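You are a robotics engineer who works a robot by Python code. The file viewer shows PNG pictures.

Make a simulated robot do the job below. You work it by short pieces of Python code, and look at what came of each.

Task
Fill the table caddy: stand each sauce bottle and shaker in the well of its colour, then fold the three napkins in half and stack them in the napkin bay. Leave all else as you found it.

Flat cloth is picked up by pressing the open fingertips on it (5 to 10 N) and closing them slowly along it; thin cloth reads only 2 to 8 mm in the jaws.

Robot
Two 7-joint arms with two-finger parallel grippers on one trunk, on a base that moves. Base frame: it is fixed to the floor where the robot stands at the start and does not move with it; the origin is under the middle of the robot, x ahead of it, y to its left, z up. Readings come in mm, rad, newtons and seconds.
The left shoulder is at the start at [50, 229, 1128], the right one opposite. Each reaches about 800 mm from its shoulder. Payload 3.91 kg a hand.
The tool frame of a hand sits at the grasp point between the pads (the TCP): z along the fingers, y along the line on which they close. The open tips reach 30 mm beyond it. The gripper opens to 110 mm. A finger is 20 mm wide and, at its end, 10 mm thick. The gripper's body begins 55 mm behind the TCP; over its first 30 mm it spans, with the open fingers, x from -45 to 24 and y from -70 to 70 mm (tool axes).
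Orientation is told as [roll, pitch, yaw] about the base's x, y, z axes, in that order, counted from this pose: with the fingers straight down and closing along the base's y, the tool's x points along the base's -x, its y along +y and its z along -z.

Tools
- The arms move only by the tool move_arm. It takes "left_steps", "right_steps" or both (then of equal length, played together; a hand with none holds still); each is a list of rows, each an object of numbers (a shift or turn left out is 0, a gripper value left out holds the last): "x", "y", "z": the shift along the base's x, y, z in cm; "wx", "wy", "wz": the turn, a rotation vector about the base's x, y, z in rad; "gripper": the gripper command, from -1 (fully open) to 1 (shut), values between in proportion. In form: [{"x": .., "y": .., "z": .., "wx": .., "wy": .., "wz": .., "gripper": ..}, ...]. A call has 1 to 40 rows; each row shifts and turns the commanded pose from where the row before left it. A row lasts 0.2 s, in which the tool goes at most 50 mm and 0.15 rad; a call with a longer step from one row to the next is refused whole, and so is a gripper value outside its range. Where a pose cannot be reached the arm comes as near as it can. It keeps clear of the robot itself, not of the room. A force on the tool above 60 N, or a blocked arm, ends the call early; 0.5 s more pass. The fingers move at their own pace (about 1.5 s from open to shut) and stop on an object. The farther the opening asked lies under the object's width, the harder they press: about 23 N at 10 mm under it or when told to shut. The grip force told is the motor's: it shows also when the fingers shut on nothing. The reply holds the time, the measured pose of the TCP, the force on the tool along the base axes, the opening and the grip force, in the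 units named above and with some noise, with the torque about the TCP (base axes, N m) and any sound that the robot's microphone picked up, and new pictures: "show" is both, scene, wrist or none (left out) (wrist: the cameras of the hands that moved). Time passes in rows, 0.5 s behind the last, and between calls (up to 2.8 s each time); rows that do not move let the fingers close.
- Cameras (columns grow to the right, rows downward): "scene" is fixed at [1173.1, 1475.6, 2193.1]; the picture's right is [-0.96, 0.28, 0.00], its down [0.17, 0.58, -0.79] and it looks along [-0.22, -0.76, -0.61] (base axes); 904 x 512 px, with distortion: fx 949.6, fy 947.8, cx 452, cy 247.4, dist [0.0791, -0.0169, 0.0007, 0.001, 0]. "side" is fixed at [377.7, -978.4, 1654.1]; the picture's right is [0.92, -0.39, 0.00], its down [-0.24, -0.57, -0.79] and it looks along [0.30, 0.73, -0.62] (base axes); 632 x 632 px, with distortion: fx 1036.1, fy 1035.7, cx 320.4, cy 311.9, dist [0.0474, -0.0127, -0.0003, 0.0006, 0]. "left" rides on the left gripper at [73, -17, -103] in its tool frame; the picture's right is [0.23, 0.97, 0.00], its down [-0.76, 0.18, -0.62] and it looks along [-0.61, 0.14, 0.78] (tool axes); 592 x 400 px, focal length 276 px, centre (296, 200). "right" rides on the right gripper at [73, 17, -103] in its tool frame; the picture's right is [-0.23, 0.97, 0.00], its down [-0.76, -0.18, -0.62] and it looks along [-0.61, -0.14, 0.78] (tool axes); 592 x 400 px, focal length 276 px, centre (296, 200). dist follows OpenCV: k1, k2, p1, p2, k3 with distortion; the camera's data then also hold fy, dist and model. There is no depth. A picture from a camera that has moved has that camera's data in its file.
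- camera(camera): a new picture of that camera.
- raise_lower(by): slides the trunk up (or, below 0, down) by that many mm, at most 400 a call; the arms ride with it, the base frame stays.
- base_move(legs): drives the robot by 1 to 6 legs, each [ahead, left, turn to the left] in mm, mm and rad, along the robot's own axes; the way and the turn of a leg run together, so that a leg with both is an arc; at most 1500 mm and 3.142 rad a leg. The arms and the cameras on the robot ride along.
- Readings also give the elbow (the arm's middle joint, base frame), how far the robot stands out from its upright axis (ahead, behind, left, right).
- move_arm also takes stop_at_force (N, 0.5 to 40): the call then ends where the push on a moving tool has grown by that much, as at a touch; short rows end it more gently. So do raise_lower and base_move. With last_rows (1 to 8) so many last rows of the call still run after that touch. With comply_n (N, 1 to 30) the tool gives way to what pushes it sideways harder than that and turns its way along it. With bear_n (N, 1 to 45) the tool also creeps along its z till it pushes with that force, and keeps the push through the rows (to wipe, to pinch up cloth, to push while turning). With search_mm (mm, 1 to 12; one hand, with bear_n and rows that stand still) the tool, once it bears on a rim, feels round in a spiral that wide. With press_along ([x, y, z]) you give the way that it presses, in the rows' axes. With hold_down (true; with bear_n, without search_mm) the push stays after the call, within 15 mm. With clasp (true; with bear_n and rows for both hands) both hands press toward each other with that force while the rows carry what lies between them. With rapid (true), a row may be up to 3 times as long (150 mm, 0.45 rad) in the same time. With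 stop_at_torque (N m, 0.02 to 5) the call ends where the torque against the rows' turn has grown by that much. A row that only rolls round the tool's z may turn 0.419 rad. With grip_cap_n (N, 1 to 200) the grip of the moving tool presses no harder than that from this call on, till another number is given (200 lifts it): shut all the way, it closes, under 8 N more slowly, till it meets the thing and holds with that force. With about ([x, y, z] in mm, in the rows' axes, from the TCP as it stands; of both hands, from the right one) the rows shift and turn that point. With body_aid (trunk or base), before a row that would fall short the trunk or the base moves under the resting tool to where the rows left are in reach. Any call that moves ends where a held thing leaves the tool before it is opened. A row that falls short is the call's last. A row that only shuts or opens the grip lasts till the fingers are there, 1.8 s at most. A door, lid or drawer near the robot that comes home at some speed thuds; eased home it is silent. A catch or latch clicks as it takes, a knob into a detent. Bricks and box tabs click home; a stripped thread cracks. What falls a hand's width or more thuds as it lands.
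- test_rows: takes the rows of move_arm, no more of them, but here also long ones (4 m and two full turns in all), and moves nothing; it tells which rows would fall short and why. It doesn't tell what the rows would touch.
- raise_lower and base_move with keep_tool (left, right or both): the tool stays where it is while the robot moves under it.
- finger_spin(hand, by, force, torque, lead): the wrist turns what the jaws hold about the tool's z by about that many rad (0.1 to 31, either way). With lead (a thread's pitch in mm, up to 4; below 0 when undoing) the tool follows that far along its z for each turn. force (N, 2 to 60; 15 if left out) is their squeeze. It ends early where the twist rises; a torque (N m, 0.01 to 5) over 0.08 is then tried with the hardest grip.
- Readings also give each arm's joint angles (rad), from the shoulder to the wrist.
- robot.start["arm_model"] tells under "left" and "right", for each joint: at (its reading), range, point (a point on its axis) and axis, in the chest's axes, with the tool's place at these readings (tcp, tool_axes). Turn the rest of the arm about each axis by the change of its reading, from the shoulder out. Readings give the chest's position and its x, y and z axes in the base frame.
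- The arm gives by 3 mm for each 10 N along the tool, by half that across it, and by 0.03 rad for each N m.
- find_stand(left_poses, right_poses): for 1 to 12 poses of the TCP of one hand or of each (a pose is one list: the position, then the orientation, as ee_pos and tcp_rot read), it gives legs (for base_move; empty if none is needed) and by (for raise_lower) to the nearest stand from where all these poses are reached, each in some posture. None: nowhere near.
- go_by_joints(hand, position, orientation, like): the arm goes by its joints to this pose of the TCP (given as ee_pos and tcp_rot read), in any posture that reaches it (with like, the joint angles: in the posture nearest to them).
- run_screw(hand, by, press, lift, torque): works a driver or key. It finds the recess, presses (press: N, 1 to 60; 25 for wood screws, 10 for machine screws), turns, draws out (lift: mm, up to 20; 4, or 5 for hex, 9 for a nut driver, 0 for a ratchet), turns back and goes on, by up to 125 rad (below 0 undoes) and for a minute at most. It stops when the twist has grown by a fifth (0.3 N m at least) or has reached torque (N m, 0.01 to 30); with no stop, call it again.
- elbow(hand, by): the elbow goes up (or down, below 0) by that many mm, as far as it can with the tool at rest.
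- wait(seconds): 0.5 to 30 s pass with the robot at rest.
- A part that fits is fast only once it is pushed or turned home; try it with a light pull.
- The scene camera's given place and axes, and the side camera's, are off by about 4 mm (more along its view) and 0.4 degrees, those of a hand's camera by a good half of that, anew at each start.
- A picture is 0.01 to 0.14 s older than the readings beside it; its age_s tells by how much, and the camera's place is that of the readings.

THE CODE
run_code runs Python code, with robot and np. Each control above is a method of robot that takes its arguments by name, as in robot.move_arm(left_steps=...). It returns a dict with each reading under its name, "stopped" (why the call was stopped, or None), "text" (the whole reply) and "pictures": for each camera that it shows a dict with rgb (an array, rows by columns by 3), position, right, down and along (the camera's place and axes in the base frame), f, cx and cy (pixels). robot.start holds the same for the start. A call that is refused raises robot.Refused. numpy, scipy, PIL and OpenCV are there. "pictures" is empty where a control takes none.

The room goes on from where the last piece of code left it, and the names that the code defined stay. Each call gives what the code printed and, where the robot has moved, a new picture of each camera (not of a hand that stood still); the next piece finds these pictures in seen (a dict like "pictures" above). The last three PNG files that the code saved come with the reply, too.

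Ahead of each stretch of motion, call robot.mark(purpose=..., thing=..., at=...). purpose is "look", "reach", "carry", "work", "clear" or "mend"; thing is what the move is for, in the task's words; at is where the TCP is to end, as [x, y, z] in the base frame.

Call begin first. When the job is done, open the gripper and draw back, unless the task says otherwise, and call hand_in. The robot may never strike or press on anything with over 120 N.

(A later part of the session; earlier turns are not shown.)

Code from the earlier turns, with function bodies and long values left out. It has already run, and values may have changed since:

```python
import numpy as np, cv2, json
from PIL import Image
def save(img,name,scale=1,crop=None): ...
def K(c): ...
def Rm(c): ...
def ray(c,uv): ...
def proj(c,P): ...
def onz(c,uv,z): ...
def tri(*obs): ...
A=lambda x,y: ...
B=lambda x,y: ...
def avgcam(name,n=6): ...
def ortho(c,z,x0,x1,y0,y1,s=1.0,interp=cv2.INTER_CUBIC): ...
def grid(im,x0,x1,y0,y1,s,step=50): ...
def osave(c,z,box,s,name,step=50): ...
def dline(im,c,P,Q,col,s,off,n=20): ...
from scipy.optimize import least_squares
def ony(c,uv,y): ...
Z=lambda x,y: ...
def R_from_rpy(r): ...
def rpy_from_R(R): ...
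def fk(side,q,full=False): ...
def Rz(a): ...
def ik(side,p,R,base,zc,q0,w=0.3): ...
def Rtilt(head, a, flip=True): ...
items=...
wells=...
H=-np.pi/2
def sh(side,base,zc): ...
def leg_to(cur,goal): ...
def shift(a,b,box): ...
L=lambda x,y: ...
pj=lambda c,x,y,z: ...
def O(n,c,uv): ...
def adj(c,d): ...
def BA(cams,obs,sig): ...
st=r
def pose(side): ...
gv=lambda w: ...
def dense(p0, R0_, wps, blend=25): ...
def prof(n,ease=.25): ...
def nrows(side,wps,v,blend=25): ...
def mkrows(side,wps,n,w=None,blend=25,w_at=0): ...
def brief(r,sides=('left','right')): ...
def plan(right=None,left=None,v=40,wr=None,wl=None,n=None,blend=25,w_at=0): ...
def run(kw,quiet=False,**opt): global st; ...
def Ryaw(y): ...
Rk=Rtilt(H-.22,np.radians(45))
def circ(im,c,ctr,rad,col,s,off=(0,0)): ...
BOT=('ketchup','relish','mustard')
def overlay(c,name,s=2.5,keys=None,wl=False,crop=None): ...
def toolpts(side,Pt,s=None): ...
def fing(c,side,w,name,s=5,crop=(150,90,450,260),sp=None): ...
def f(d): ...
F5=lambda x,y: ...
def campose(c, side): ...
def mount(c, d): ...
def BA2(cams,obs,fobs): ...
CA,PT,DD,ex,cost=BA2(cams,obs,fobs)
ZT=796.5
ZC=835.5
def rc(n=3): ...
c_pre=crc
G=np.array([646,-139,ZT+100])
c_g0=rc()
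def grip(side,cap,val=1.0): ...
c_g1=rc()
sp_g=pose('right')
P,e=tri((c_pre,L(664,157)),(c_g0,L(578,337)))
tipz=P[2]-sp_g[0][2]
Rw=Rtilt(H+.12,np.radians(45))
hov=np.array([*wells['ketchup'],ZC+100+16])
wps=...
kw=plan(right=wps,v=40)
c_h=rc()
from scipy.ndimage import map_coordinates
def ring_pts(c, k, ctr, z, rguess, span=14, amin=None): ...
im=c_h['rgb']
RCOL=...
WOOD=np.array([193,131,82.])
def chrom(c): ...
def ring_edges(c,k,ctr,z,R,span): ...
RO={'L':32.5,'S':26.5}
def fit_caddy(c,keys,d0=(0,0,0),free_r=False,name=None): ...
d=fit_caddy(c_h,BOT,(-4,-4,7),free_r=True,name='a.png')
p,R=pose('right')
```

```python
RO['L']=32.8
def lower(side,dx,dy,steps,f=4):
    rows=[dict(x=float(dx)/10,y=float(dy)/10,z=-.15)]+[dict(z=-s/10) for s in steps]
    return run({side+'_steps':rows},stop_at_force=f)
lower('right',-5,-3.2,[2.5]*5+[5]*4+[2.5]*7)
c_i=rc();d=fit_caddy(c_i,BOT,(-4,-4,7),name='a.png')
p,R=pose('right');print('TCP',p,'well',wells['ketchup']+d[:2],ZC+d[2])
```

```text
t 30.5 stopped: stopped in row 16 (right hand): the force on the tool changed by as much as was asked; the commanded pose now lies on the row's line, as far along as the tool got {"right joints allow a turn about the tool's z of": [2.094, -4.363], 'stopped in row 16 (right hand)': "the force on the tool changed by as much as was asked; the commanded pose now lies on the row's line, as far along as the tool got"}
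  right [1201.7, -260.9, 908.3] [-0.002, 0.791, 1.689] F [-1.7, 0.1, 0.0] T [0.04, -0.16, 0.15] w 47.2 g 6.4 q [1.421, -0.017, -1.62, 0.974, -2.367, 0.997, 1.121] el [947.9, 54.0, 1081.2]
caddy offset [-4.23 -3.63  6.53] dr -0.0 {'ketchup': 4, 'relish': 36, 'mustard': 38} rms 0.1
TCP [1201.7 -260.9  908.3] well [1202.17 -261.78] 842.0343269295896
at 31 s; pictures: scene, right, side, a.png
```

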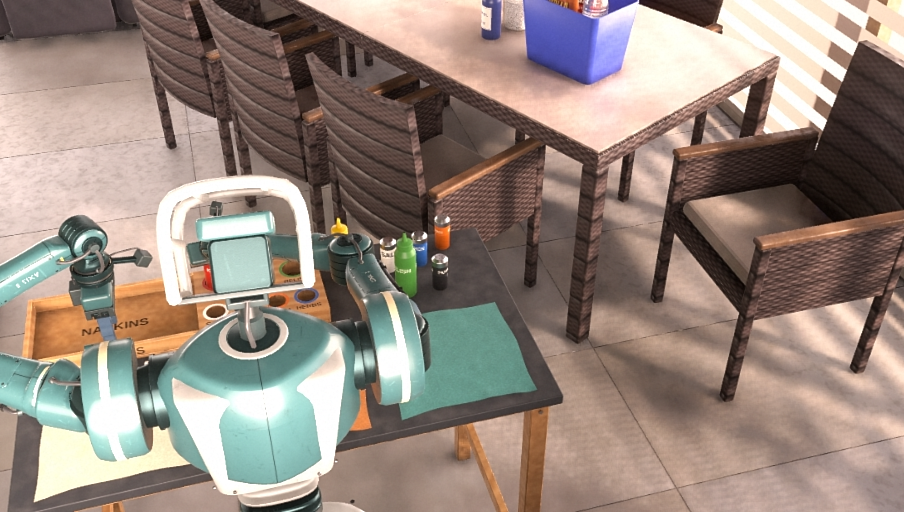

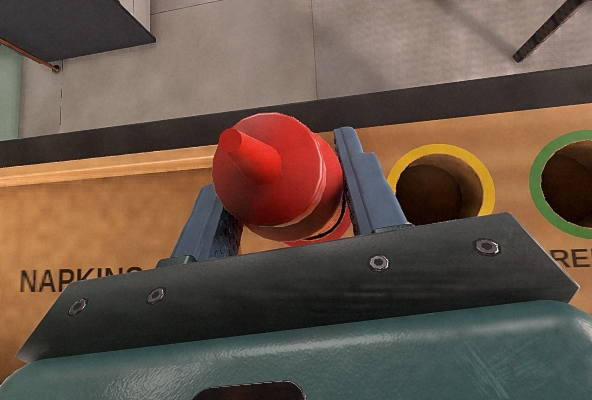

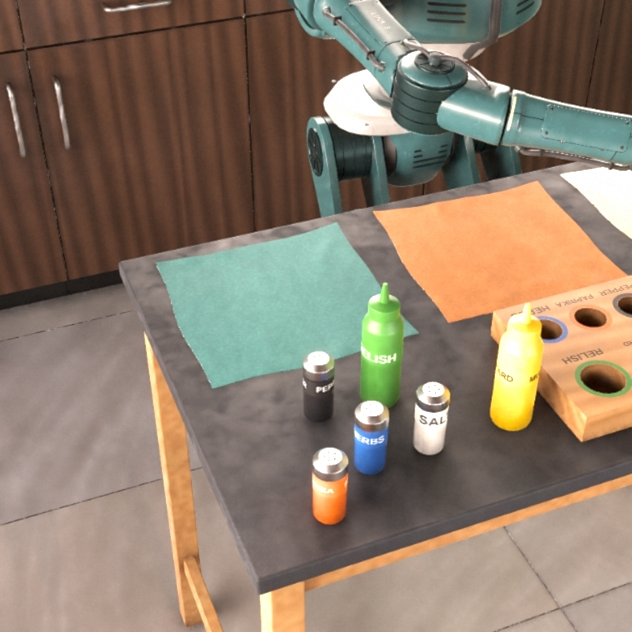

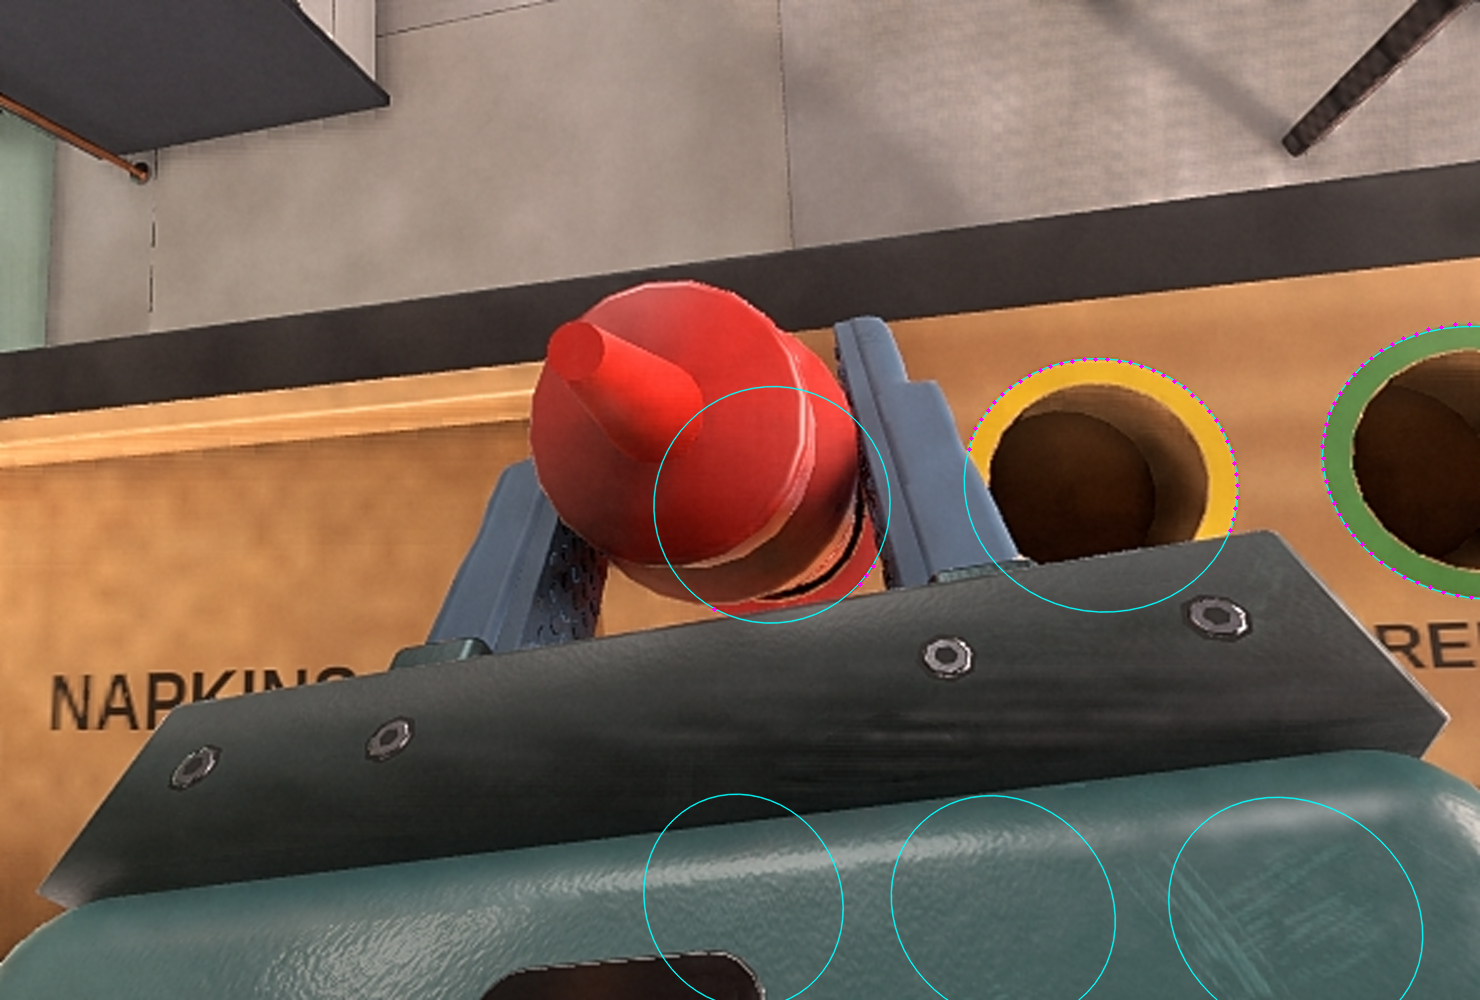

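```python
def release(w,n=2): return run({'right_steps':[{'gripper':gv(w)}]},quiet=True)
p,R=pose('right')
robot.mark(purpose='clear',thing='ketchup bottle',at=[float(t) for t in p-95*R[:,2]])
release(70)
Rk=Rtilt(H-.05,np.radians(45));G=np.array([*items['mustard'],ZT+101]);pre=G-85*Rk[:,2]
robot.mark(purpose='reach',thing='mustard bottle',at=[float(t) for t in G])
run(plan(right=[(p-105*R[:,2],R,30),(pre,Rk)],v=38))
del items['ketchup']
c_pre=rc();overlay(c_pre,'a.png',wl=True);
d=fit_caddy(c_pre,wells,(-2,-2,4),name='b.png')
```

```text
t 34.1 stopped: None {"right joints allow a turn about the tool's z of": [2.443, -4.712]}
  right [928.8, -180.2, 957.3] [0.0, 0.785, 1.524] F [-1.3, 0.0, 0.4] T [0.02, -0.16, 0.14] w 70.2 g 0.1 q [1.496, 0.853, -1.585, 1.812, -2.349, 1.129, 1.178] el [703.9, 145.0, 1109.8]
caddy offset [-2.07  0.57 -3.09] dr 0.0 {'ketchup': 50, 'relish': 51, 'mustard': 72, 'pepper': 28, 'salt': 45, 'herbs': 16} rms 0.34
at 34 s; pictures: scene, right, side, a.png, b.png
```

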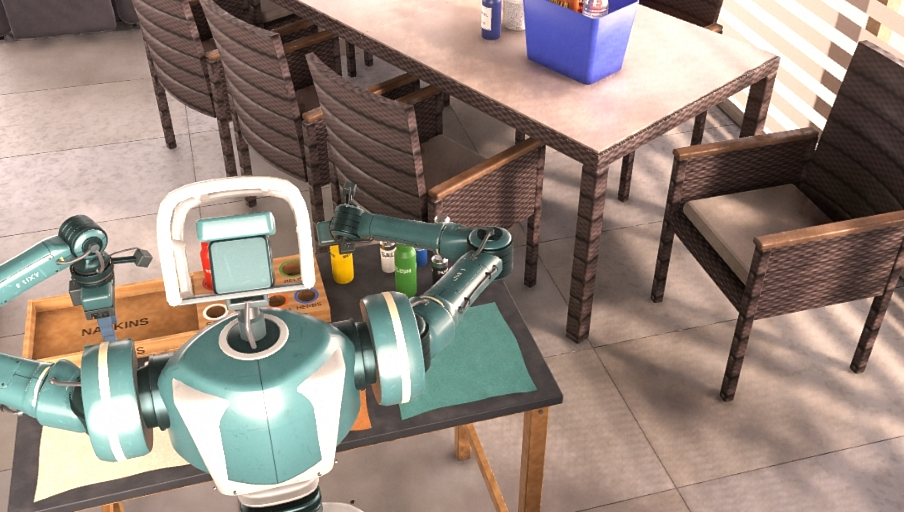

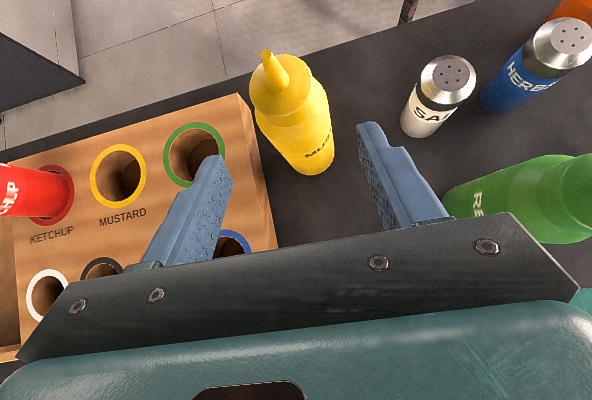

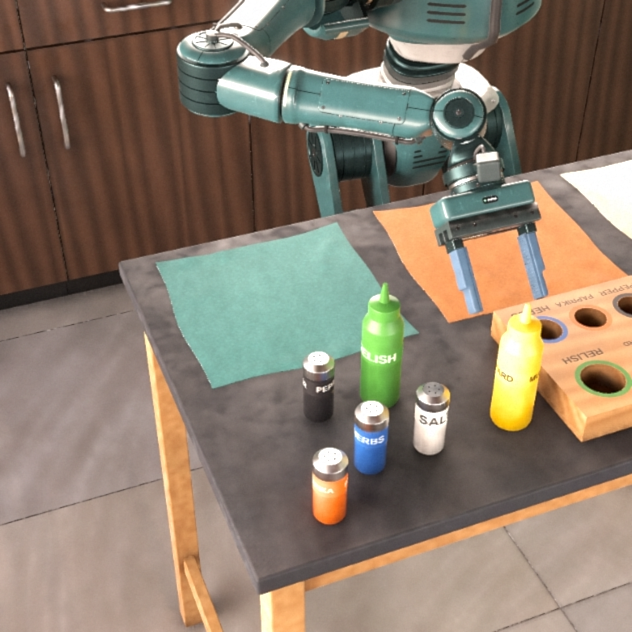

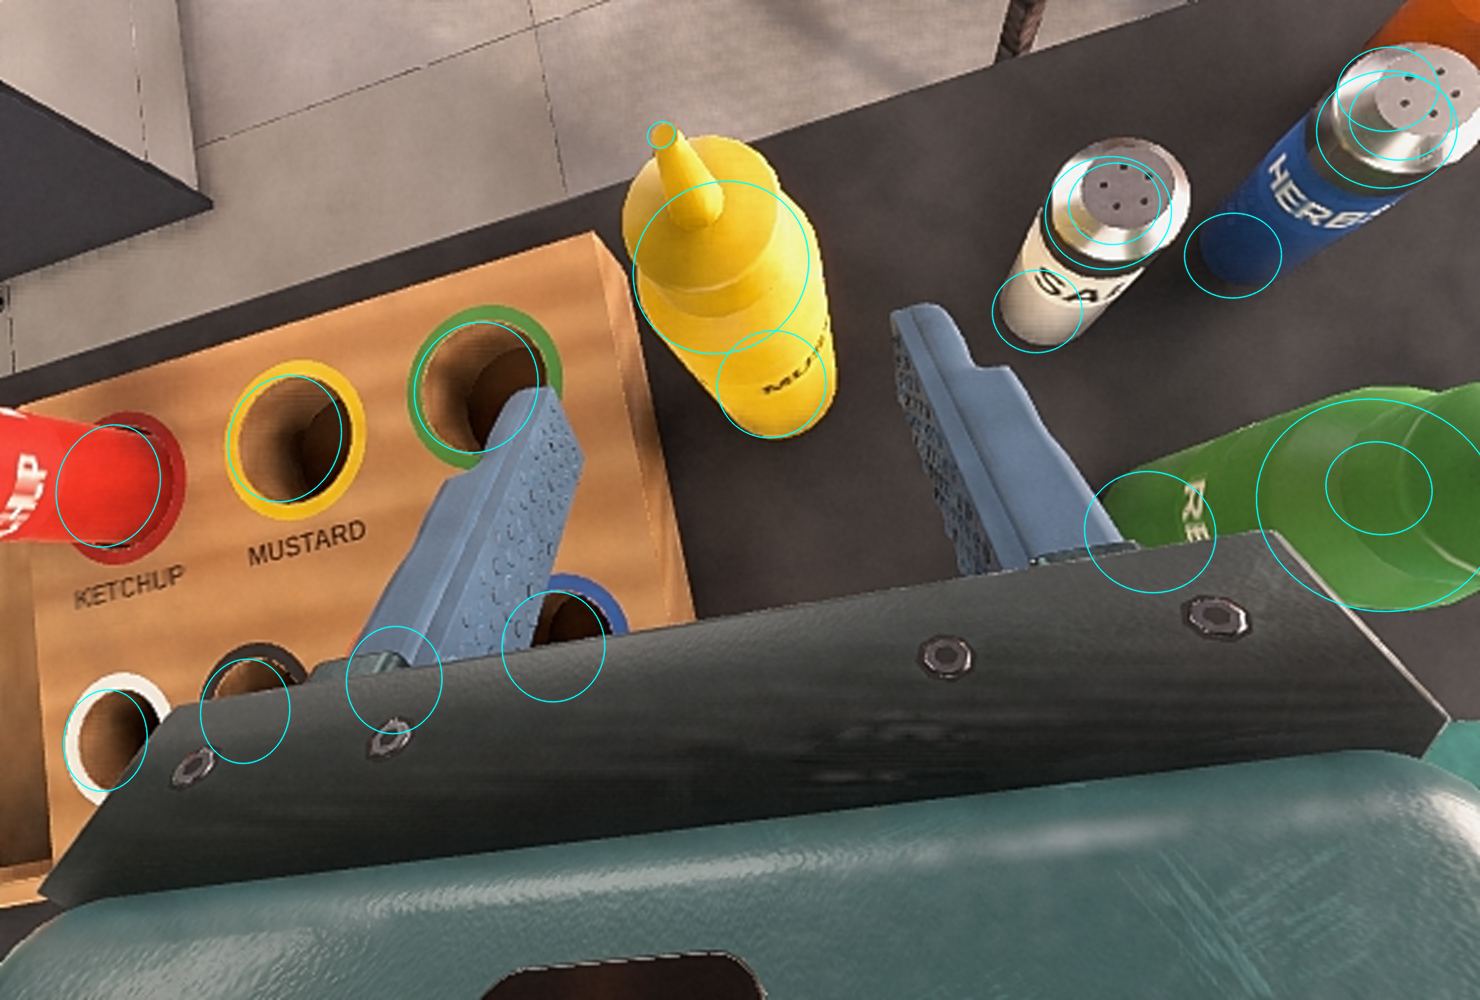

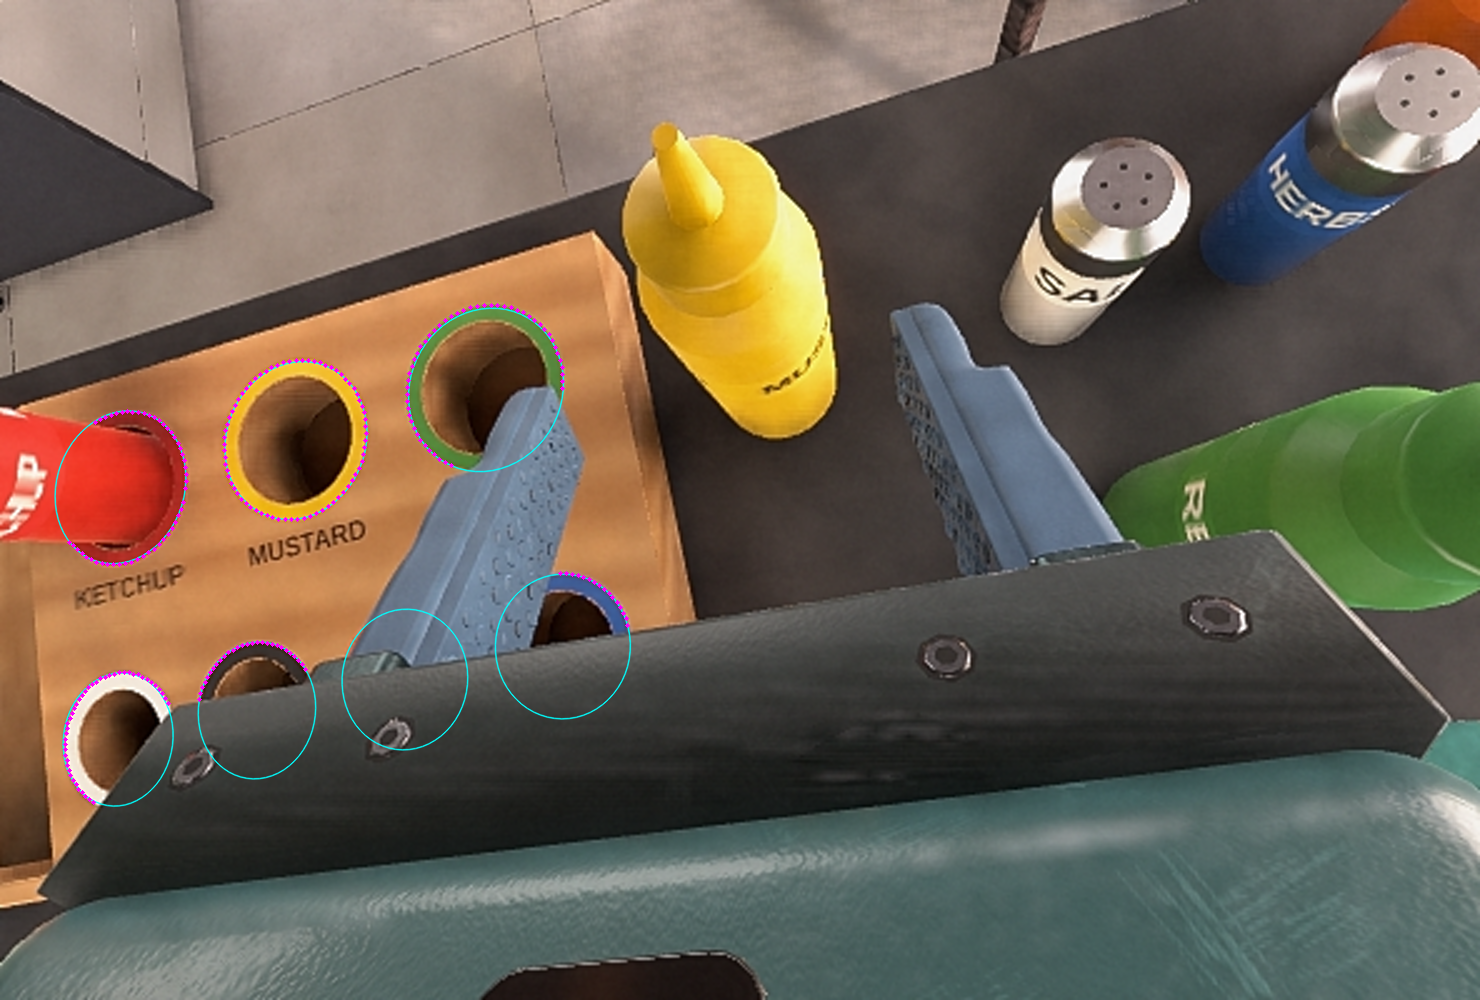

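```python
print(onz(c_pre,L(666,135),966))
G=np.array([924.8,-240,898.])
run(plan(right=[(G,Rk)],v=22))
c_g0=rc(2)
grip('right',8);c_g1=rc(2)
assert 44<st['right_width']<51
Rw=Rtilt(H+.05,np.radians(45))
hov=np.array([*(wells['mustard']+[-3.5,-2]),954.])
robot.mark(purpose='carry',thing='mustard bottle',at=[float(hov[0]),float(hov[1]),908.])
run(plan(right=[(G+[0,0,64],Rk,18),(hov+[-40,0,6],Rw,25),(hov,Rw)],v=32))
c_h=rc();d=fit_caddy(c_h,wells,(-4,-3,6),name='a.png')
p,R=pose('right');print('TCP',p,'well',wells['mustard']+d[:2],ZC+d[2])
save(np.hstack([c_g0['rgb'][90:260,180:420],c_g1['rgb'][90:260,180:420]]),'b.png',3)
```

```text
[ 925.22 -240.73  966.  ]
t 35.5 stopped: None {"right joints allow a turn about the tool's z of": [2.443, -4.712]}
  right [924.2, -241.0, 897.9] [0.004, 0.784, 1.518] F [-1.5, 0.0, 0.1] T [0.0, -0.18, 0.16] w 70.2 g 0.0 q [1.41, 0.702, -1.63, 1.484, -2.386, 0.944, 1.126] el [739.1, 116.8, 1085.9]
t 37.7 stopped: None {'left_mean force': [-0.18, -0.57, 0.56], 'right_mean force': [-1.67, 0.11, 0.1], "right joints allow a turn about the tool's z of": [2.443, -4.712]}
  right [924.3, -240.8, 897.9] [0.004, 0.784, 1.518] F [-1.8, -0.1, -0.1] T [-0.01, -0.22, 0.17] w 47.5 g 6.5 q [1.41, 0.703, -1.63, 1.485, -2.388, 0.944, 1.127] el [739.1, 116.8, 1085.9]
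t 40.3 stopped: None {"right joints allow a turn about the tool's z of": [2.269, -4.363]}
  right [1118.5, -259.7, 953.8] [0.002, 0.78, 1.625] F [-1.4, -0.1, -1.8] T [0.02, -0.18, 0.13] w 47.2 g 6.9 q [1.497, 0.229, -1.583, 1.23, -2.318, 1.101, 1.124] el [872.0, 54.9, 1105.0]
caddy offset [-6.5  -3.15  3.14] dr 0.0 {'ketchup': 5, 'relish': 37, 'mustard': 6} rms 0.12
TCP [1118.5 -259.7  953.8] well [1114.9  -261.05] 838.6400801461791
at 40 s; pictures: scene, right, side, a.png, b.png
```

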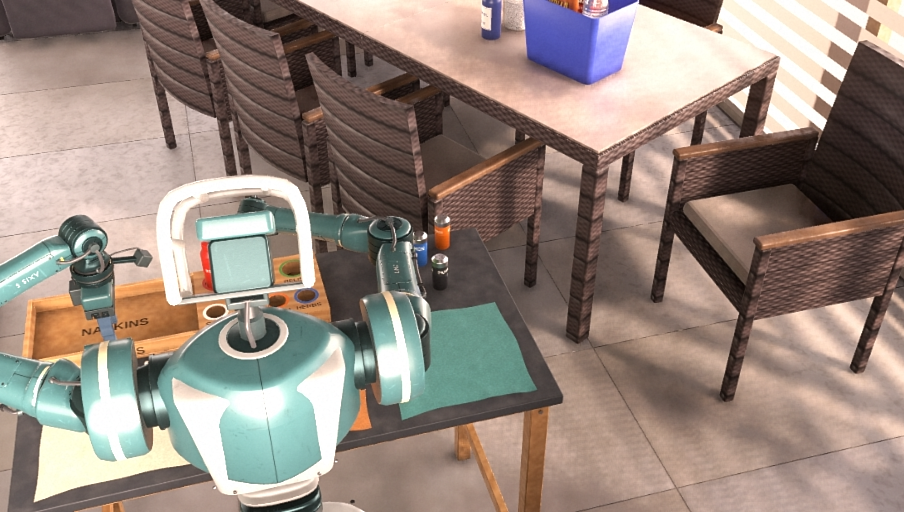

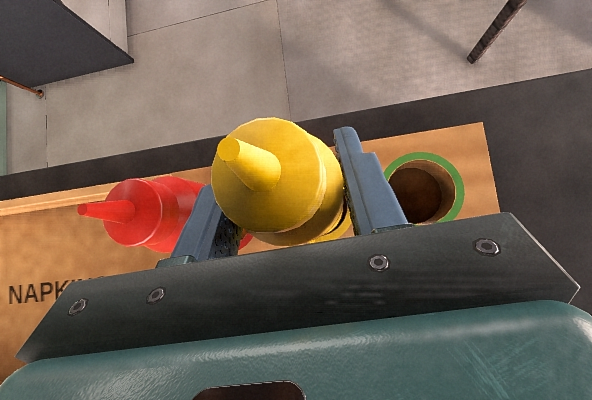

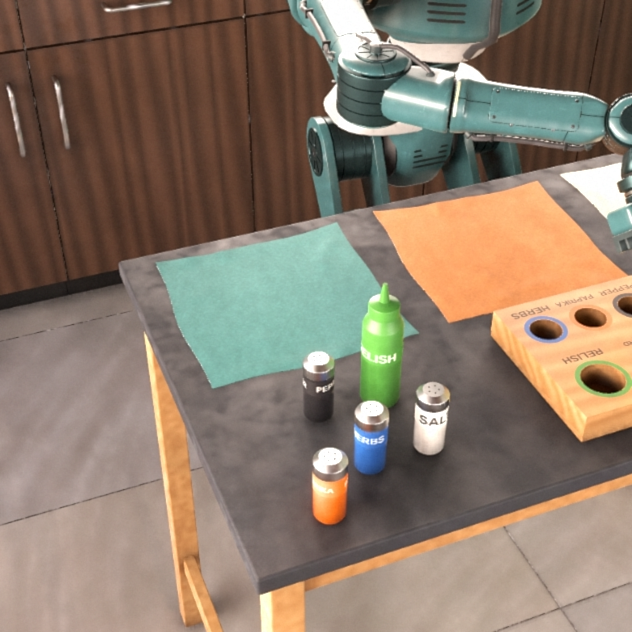

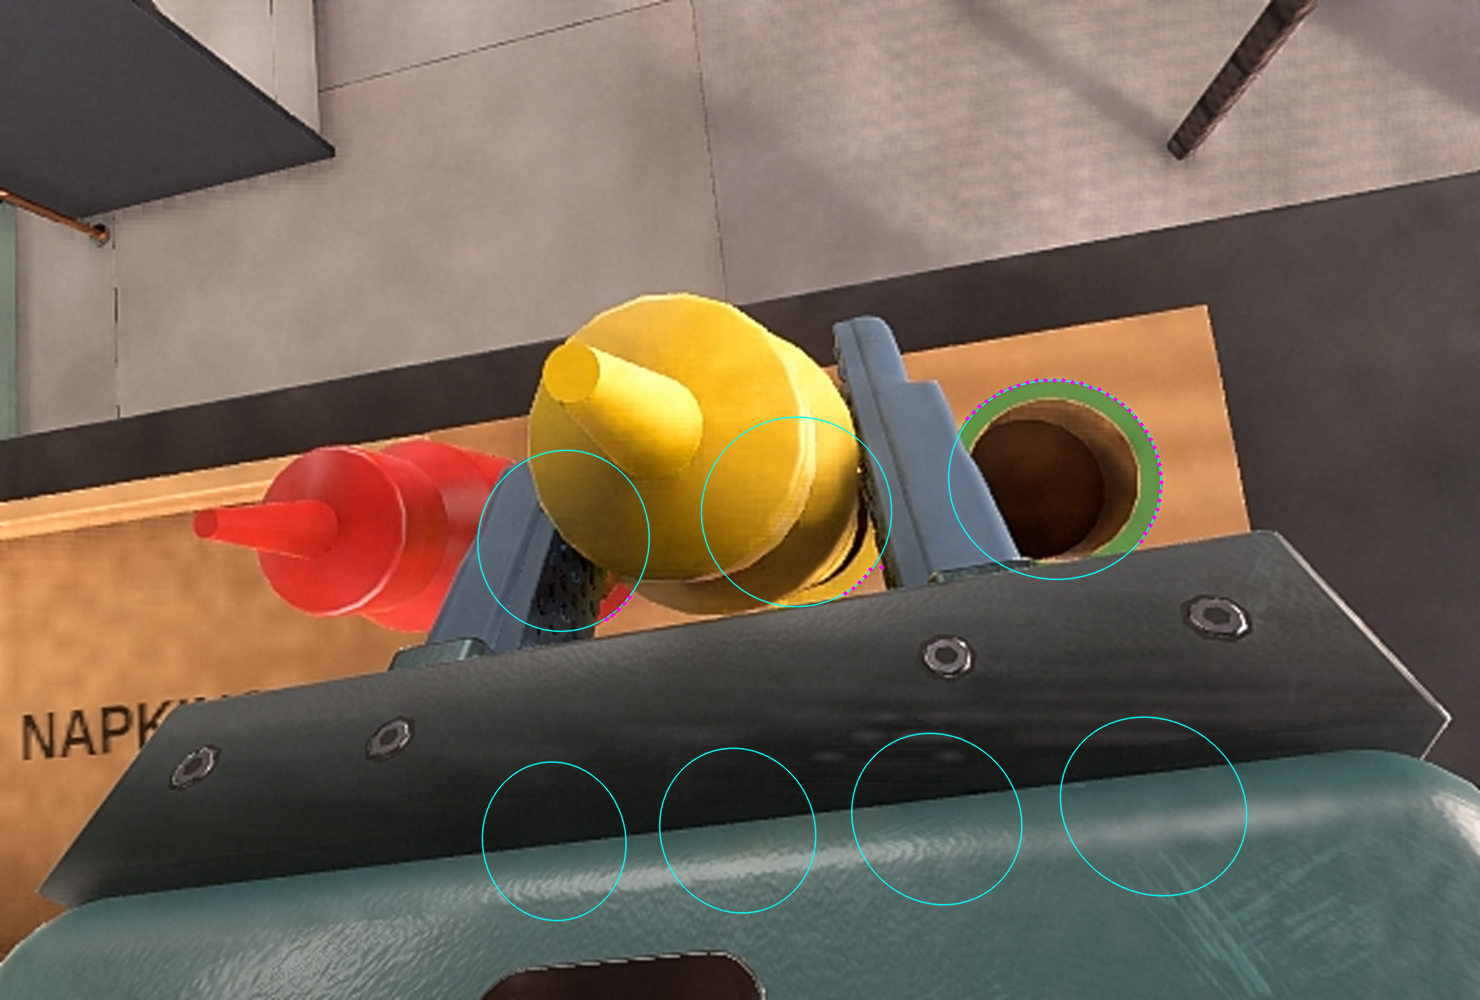

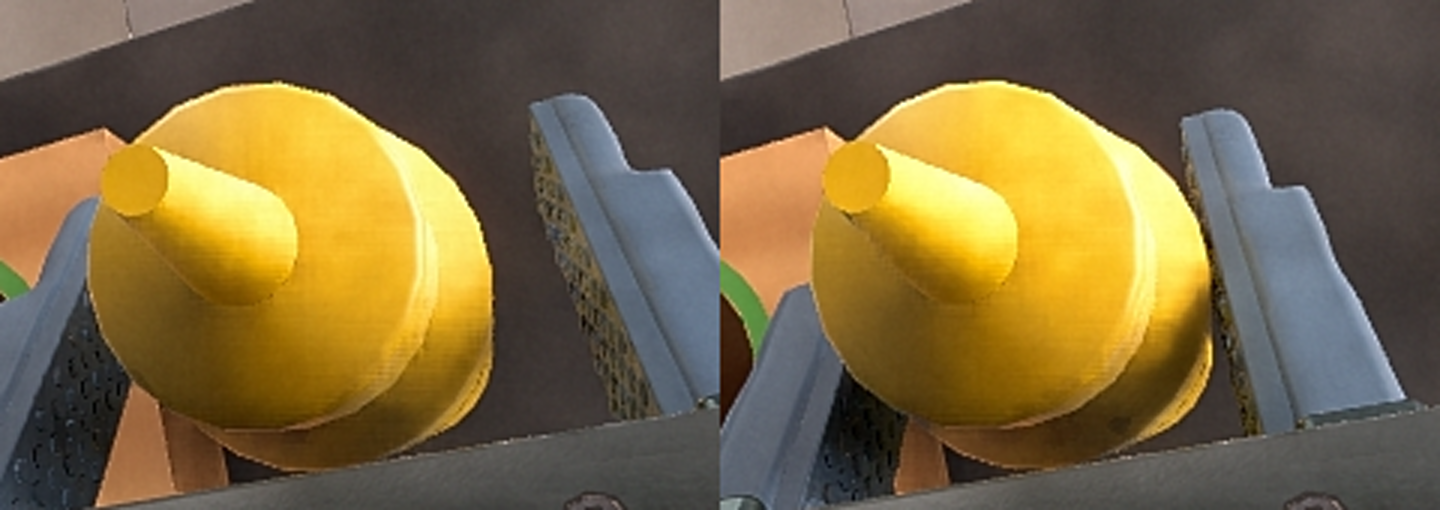

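```python
tip=onz(c_h,L(572,372),p[2]+tipz);dl=wells['mustard']+d[:2]-tip[:2];print(tip,dl)
lower('right',dl[0],dl[1],[3]*6+[5]*4+[2.5]*7)
p,R=pose('right')
assert st['stopped'] and p[2]<912
robot.mark(purpose='clear',thing='mustard bottle',at=[float(t) for t in p-95*R[:,2]])
release(68)
Rk=Rtilt(H-.12,np.radians(45));G=np.array([*items['relish'],ZT+101]);pre=G-85*Rk[:,2]
robot.mark(purpose='reach',thing='relish bottle',at=[float(t) for t in G])
run(plan(right=[(p-105*R[:,2],R,30),((880,-85,965),Rk,50),(pre,Rk)],v=38))
del items['mustard']
c_pre=rc();overlay(c_pre,'a.png',wl=True);
```

```text
[1119.39 -259.05 1021.41] [-4.49 -2.  ]
t 44.1 stopped: stopped in row 17 (right hand): the force on the tool changed by as much as was asked; the commanded pose now lies on the row's line, as far along as the tool got {"right joints allow a turn about the tool's z of": [2.269, -4.538], 'stopped in row 17 (right hand)': "the force on the tool changed by as much as was asked; the commanded pose now lies on the row's line, as far along as the tool got"}
  right [1114.2, -262.1, 907.5] [0.001, 0.782, 1.628] F [-1.0, 0.4, -0.3] T [-0.04, -0.19, 0.12] w 47.2 g 6.7 q [1.421, 0.222, -1.611, 1.189, -2.386, 1.028, 1.15] el [873.9, 58.0, 1080.9]
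t 47.9 stopped: None {"right joints allow a turn about the tool's z of": [1.92, -4.189]}
  right [806.0, -88.3, 957.7] [-0.002, 0.787, 1.447] F [-1.6, -0.3, 0.3] T [0.06, -0.19, 0.15] w 68.0 g 0.1 q [1.45, 1.339, -1.56, 2.117, -2.337, 1.047, 1.107] el [629.2, 275.0, 1115.9]
at 48 s; pictures: scene, right, side, a.png
```

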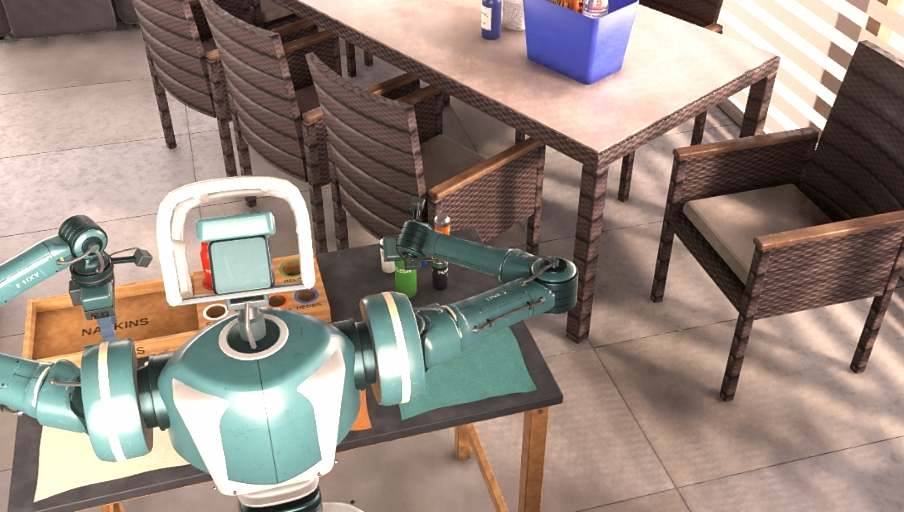

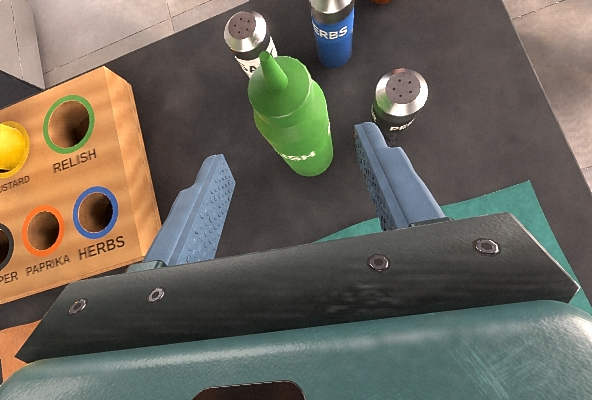

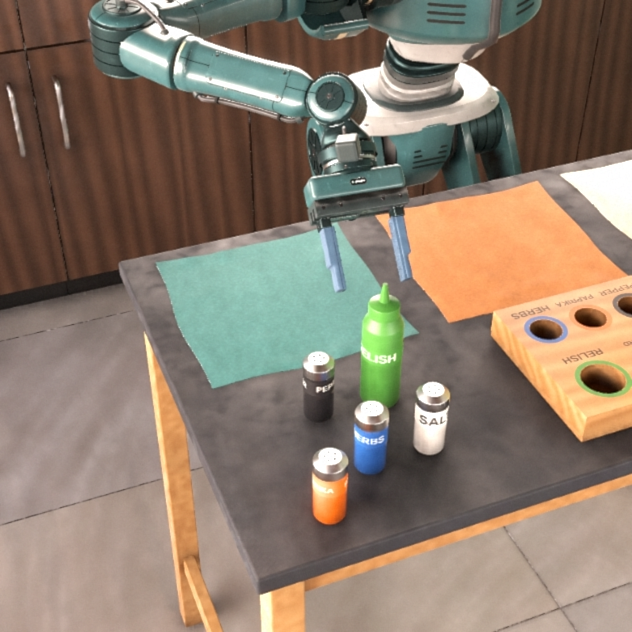

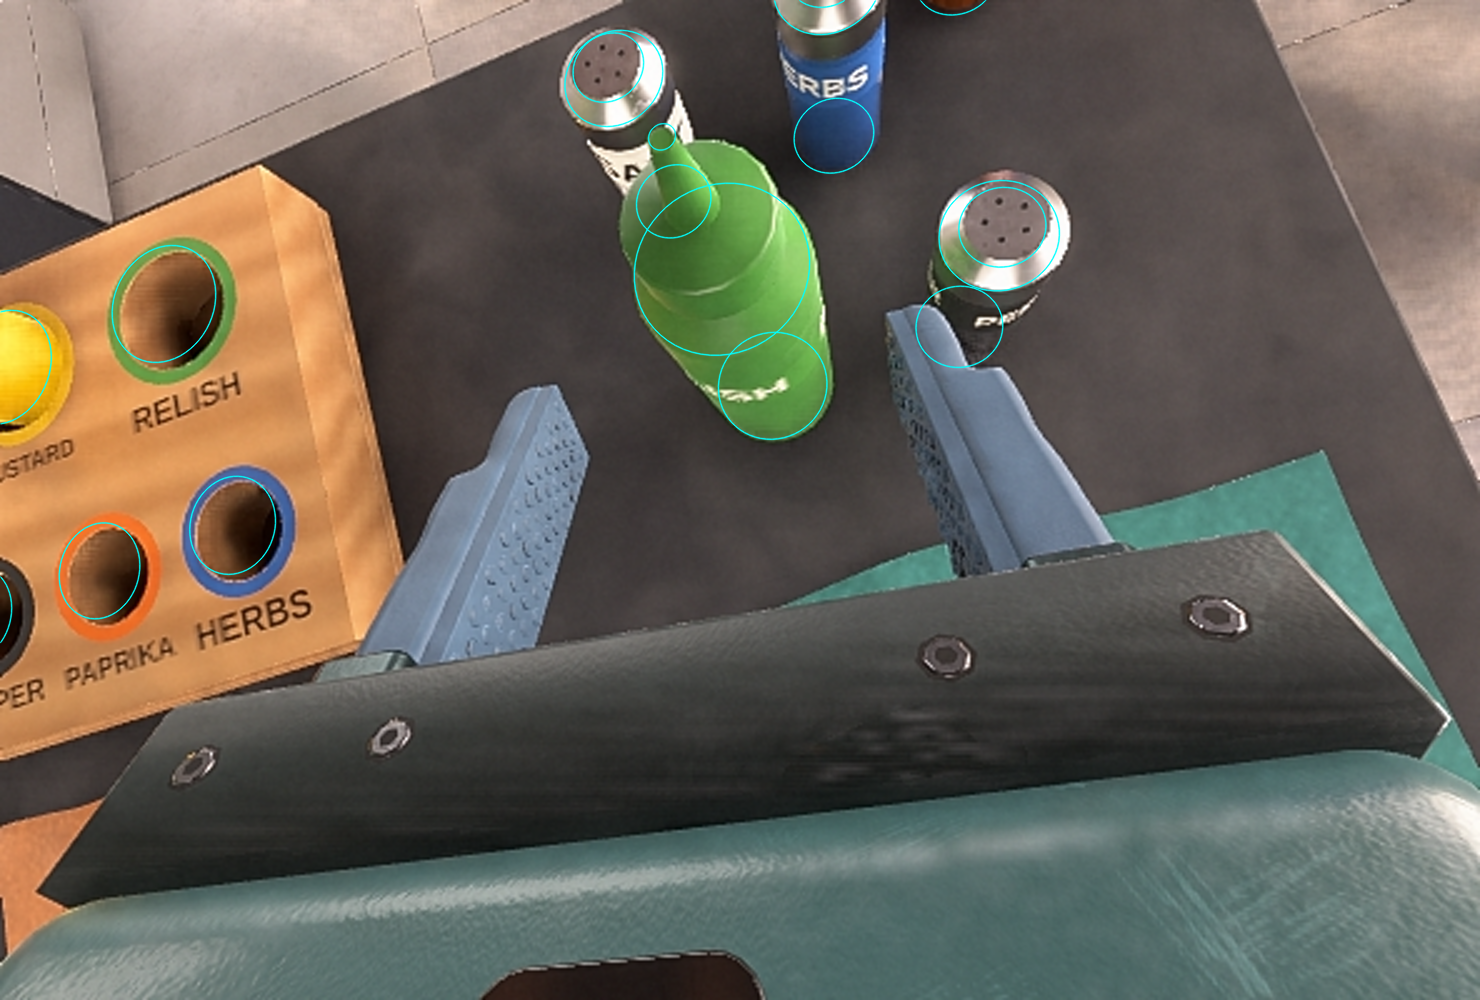

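```python
G=np.array([798.6,-148,898.])
run(plan(right=[(G,Rk)],v=22))
grip('right',8)
assert 44<st['right_width']<51
Rw=Rtilt(H+.0,np.radians(45))
hov=np.array([*(wells['relish']+[-6,-2]),953.])
robot.mark(purpose='carry',thing='relish bottle',at=[float(hov[0]),float(hov[1]),908.])
run(plan(right=[(G+[0,0,25],Rk,15),(G+[80,-20,66],Rk,40),(hov+[-35,15,6],Rw,25),(hov,Rw)],v=34))
c_h=rc();d=fit_caddy(c_h,wells,(-6,-3,3),name='a.png')
p,R=pose('right');print('TCP',p,'well',wells['relish']+d[:2],ZC+d[2])
sdn=adj(avgcam('side',3),DD['sd']*[1,1,1,.001,.001,.001]);overlay(sdn,'b.png',5,keys=[],wl=True,crop=(500,220,632,450));
```

```text
t 49.3 stopped: None {"right joints allow a turn about the tool's z of": [2.094, -4.538]}
  right [798.8, -148.3, 897.7] [0.002, 0.787, 1.451] F [-1.2, 0.1, 0.2] T [0.0, -0.16, 0.13] w 68.0 g 0.0 q [1.381, 1.164, -1.642, 1.834, -2.424, 0.881, 1.127] el [649.0, 226.0, 1098.9]
t 51.5 stopped: None {'left_mean force': [-0.44, -0.26, 0.29], 'right_mean force': [-1.6, 0.07, 0.25], "right joints allow a turn about the tool's z of": [2.094, -4.538]}
  right [798.5, -148.1, 897.7] [0.003, 0.787, 1.451] F [-1.7, 0.0, 0.4] T [0.05, -0.19, 0.13] w 47.2 g 6.7 q [1.381, 1.166, -1.642, 1.834, -2.426, 0.881, 1.127] el [649.0, 227.0, 1099.0]
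t 54.1 stopped: None {"right joints allow a turn about the tool's z of": [2.443, -4.538]}
  right [1031.5, -259.3, 953.3] [-0.005, 0.785, 1.566] F [-1.5, 0.1, -2.1] T [-0.02, -0.2, 0.13] w 46.8 g 7.0 q [1.494, 0.447, -1.583, 1.37, -2.316, 1.075, 1.112] el [807.1, 74.9, 1106.0]
caddy offset [-4.88 -0.97 -0.16] dr -0.0 {'ketchup': 1, 'relish': 3, 'mustard': 7} rms 0.08
TCP [1031.5 -259.3  953.3] well [1031.52 -258.62] 835.3448469425667
at 54 s; pictures: scene, right, side, a.png, b.png
```

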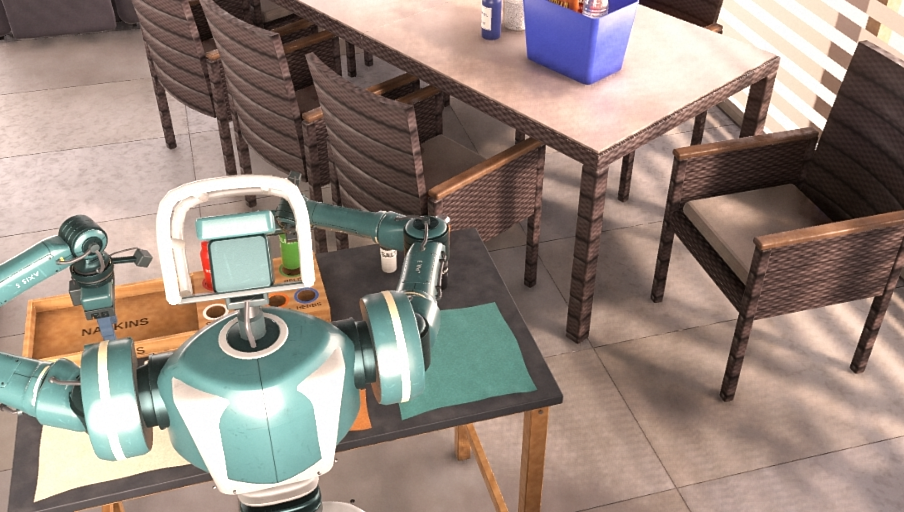

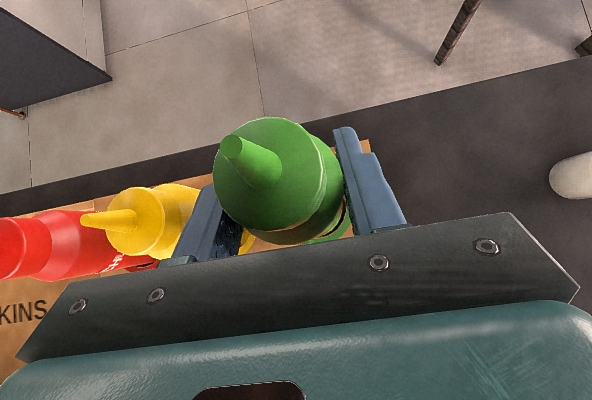

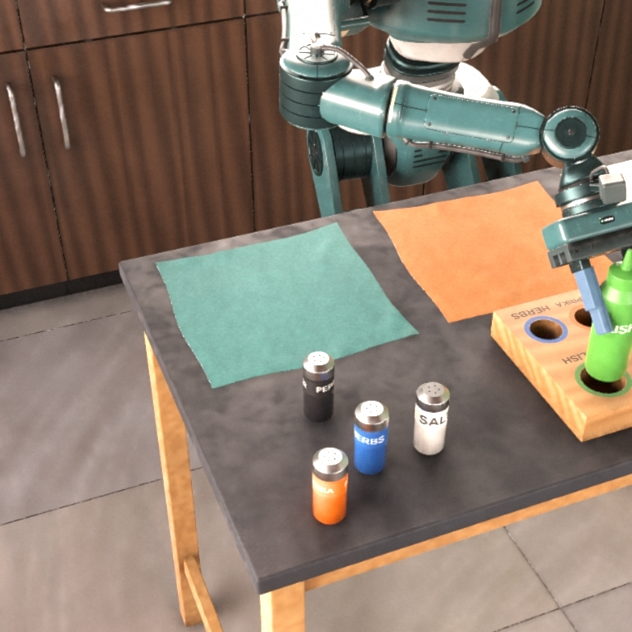

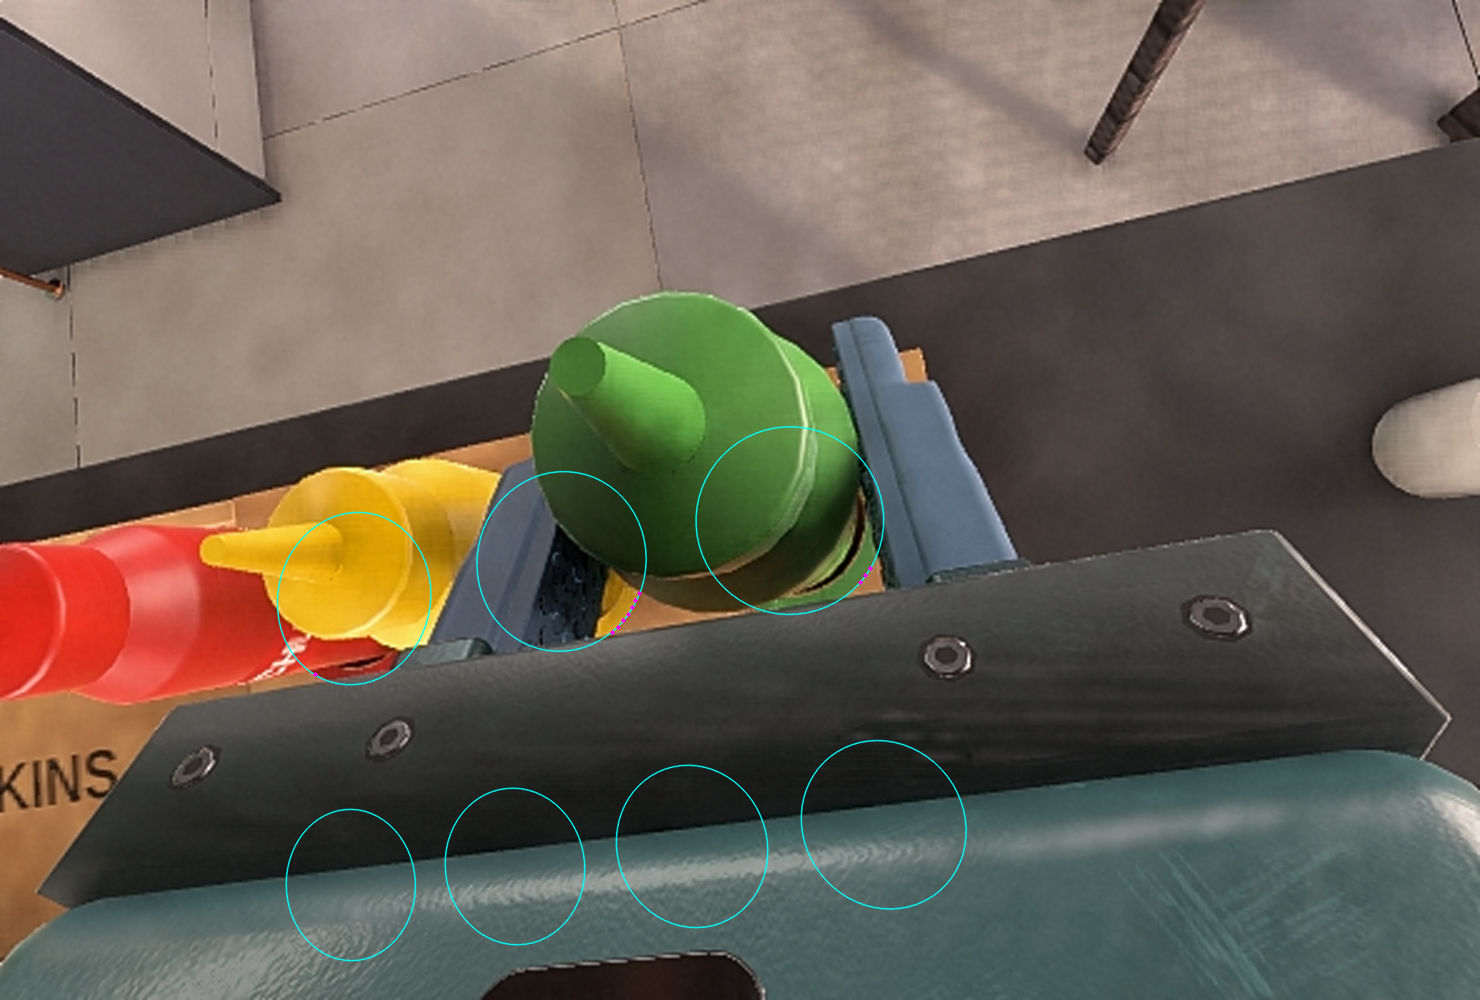

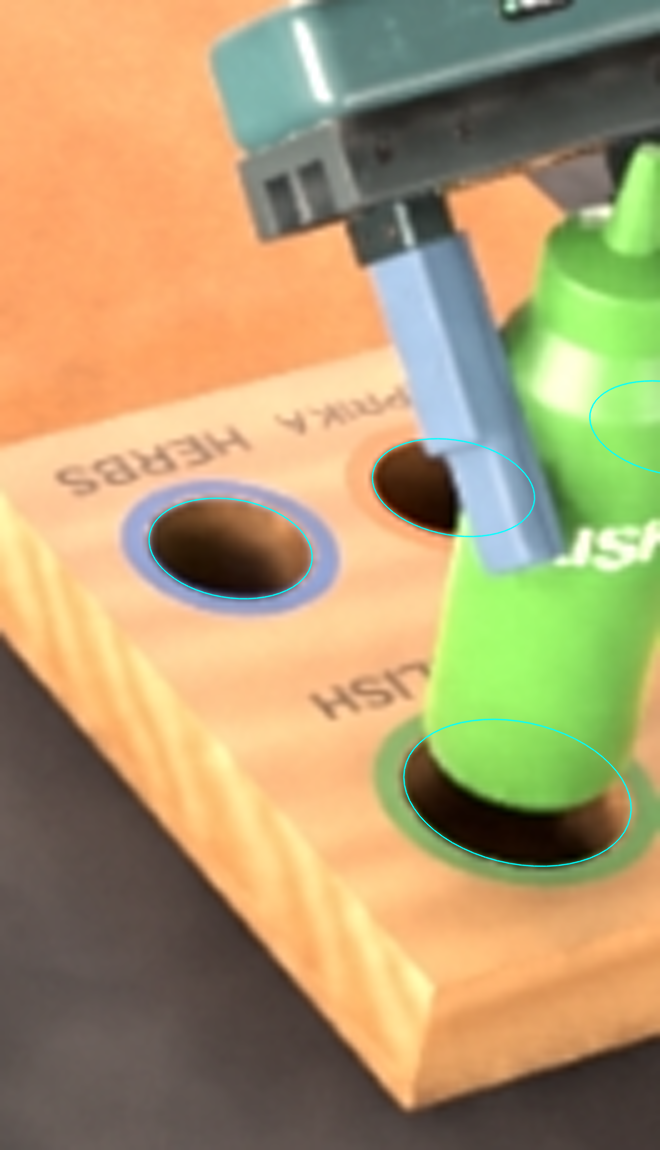

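```python
print('corner',onz(c_h,L(921,348),837.5),PT['c_xy-'])
tip=onz(c_h,L(578,366),p[2]+tipz);dl=wells['relish']+[-5.3,-1.5]-tip[:2];print(tip,dl)
lower('right',dl[0],dl[1],[3]*6+[5]*4+[2.5]*7)
p,R=pose('right')
assert st['stopped'] and p[2]<912
robot.mark(purpose='clear',thing='relish bottle',at=[float(t) for t in p-95*R[:,2]])
release(64)
Rk=Rtilt(H+.0,np.radians(45));GS=lambda k,R:np.array([*items[k],ZT+63])-9*R[:,2]
G=GS('salt',Rk);pre=G-70*Rk[:,2]
robot.mark(purpose='reach',thing='salt shaker',at=[float(t) for t in G])
run(plan(right=[(p-100*R[:,2],R,25),((900,-180,960),Rk,50),(pre,Rk)],v=36,wr=56,w_at=5))
del items['relish']
c_pre=rc();overlay(c_pre,'a.png',wl=True);
```

```text
corner [ 975.86 -308.03  837.5 ] [ 980.12 -306.05  835.48]
[1031.61 -258.89 1020.91] [-0.51 -0.26]
t 57.8 stopped: stopped in row 16 (right hand): the force on the tool changed by as much as was asked; the commanded pose now lies on the row's line, as far along as the tool got {"right joints allow a turn about the tool's z of": [2.269, -4.538], 'stopped in row 16 (right hand)': "the force on the tool changed by as much as was asked; the commanded pose now lies on the row's line, as far along as the tool got"}
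  right [1030.5, -259.7, 907.4] [-0.004, 0.785, 1.569] F [-1.3, 0.0, 0.2] T [0.06, -0.12, 0.12] w 46.8 g 6.8 q [1.414, 0.435, -1.604, 1.333, -2.395, 1.011, 1.148] el [811.0, 76.2, 1083.0]
t 61.2 stopped: None {"right joints allow a turn about the tool's z of": [2.269, -4.363]}
  right [815.3, -186.0, 914.9] [0.002, 0.789, 1.574] F [-1.3, -0.1, 0.0] T [0.0, -0.18, 0.13] w 57.6 g 0.1 q [1.396, 1.077, -1.592, 1.695, -2.272, 0.815, 0.894] el [661.9, 202.2, 1099.9]
at 61 s; pictures: scene, right, side, a.png
```

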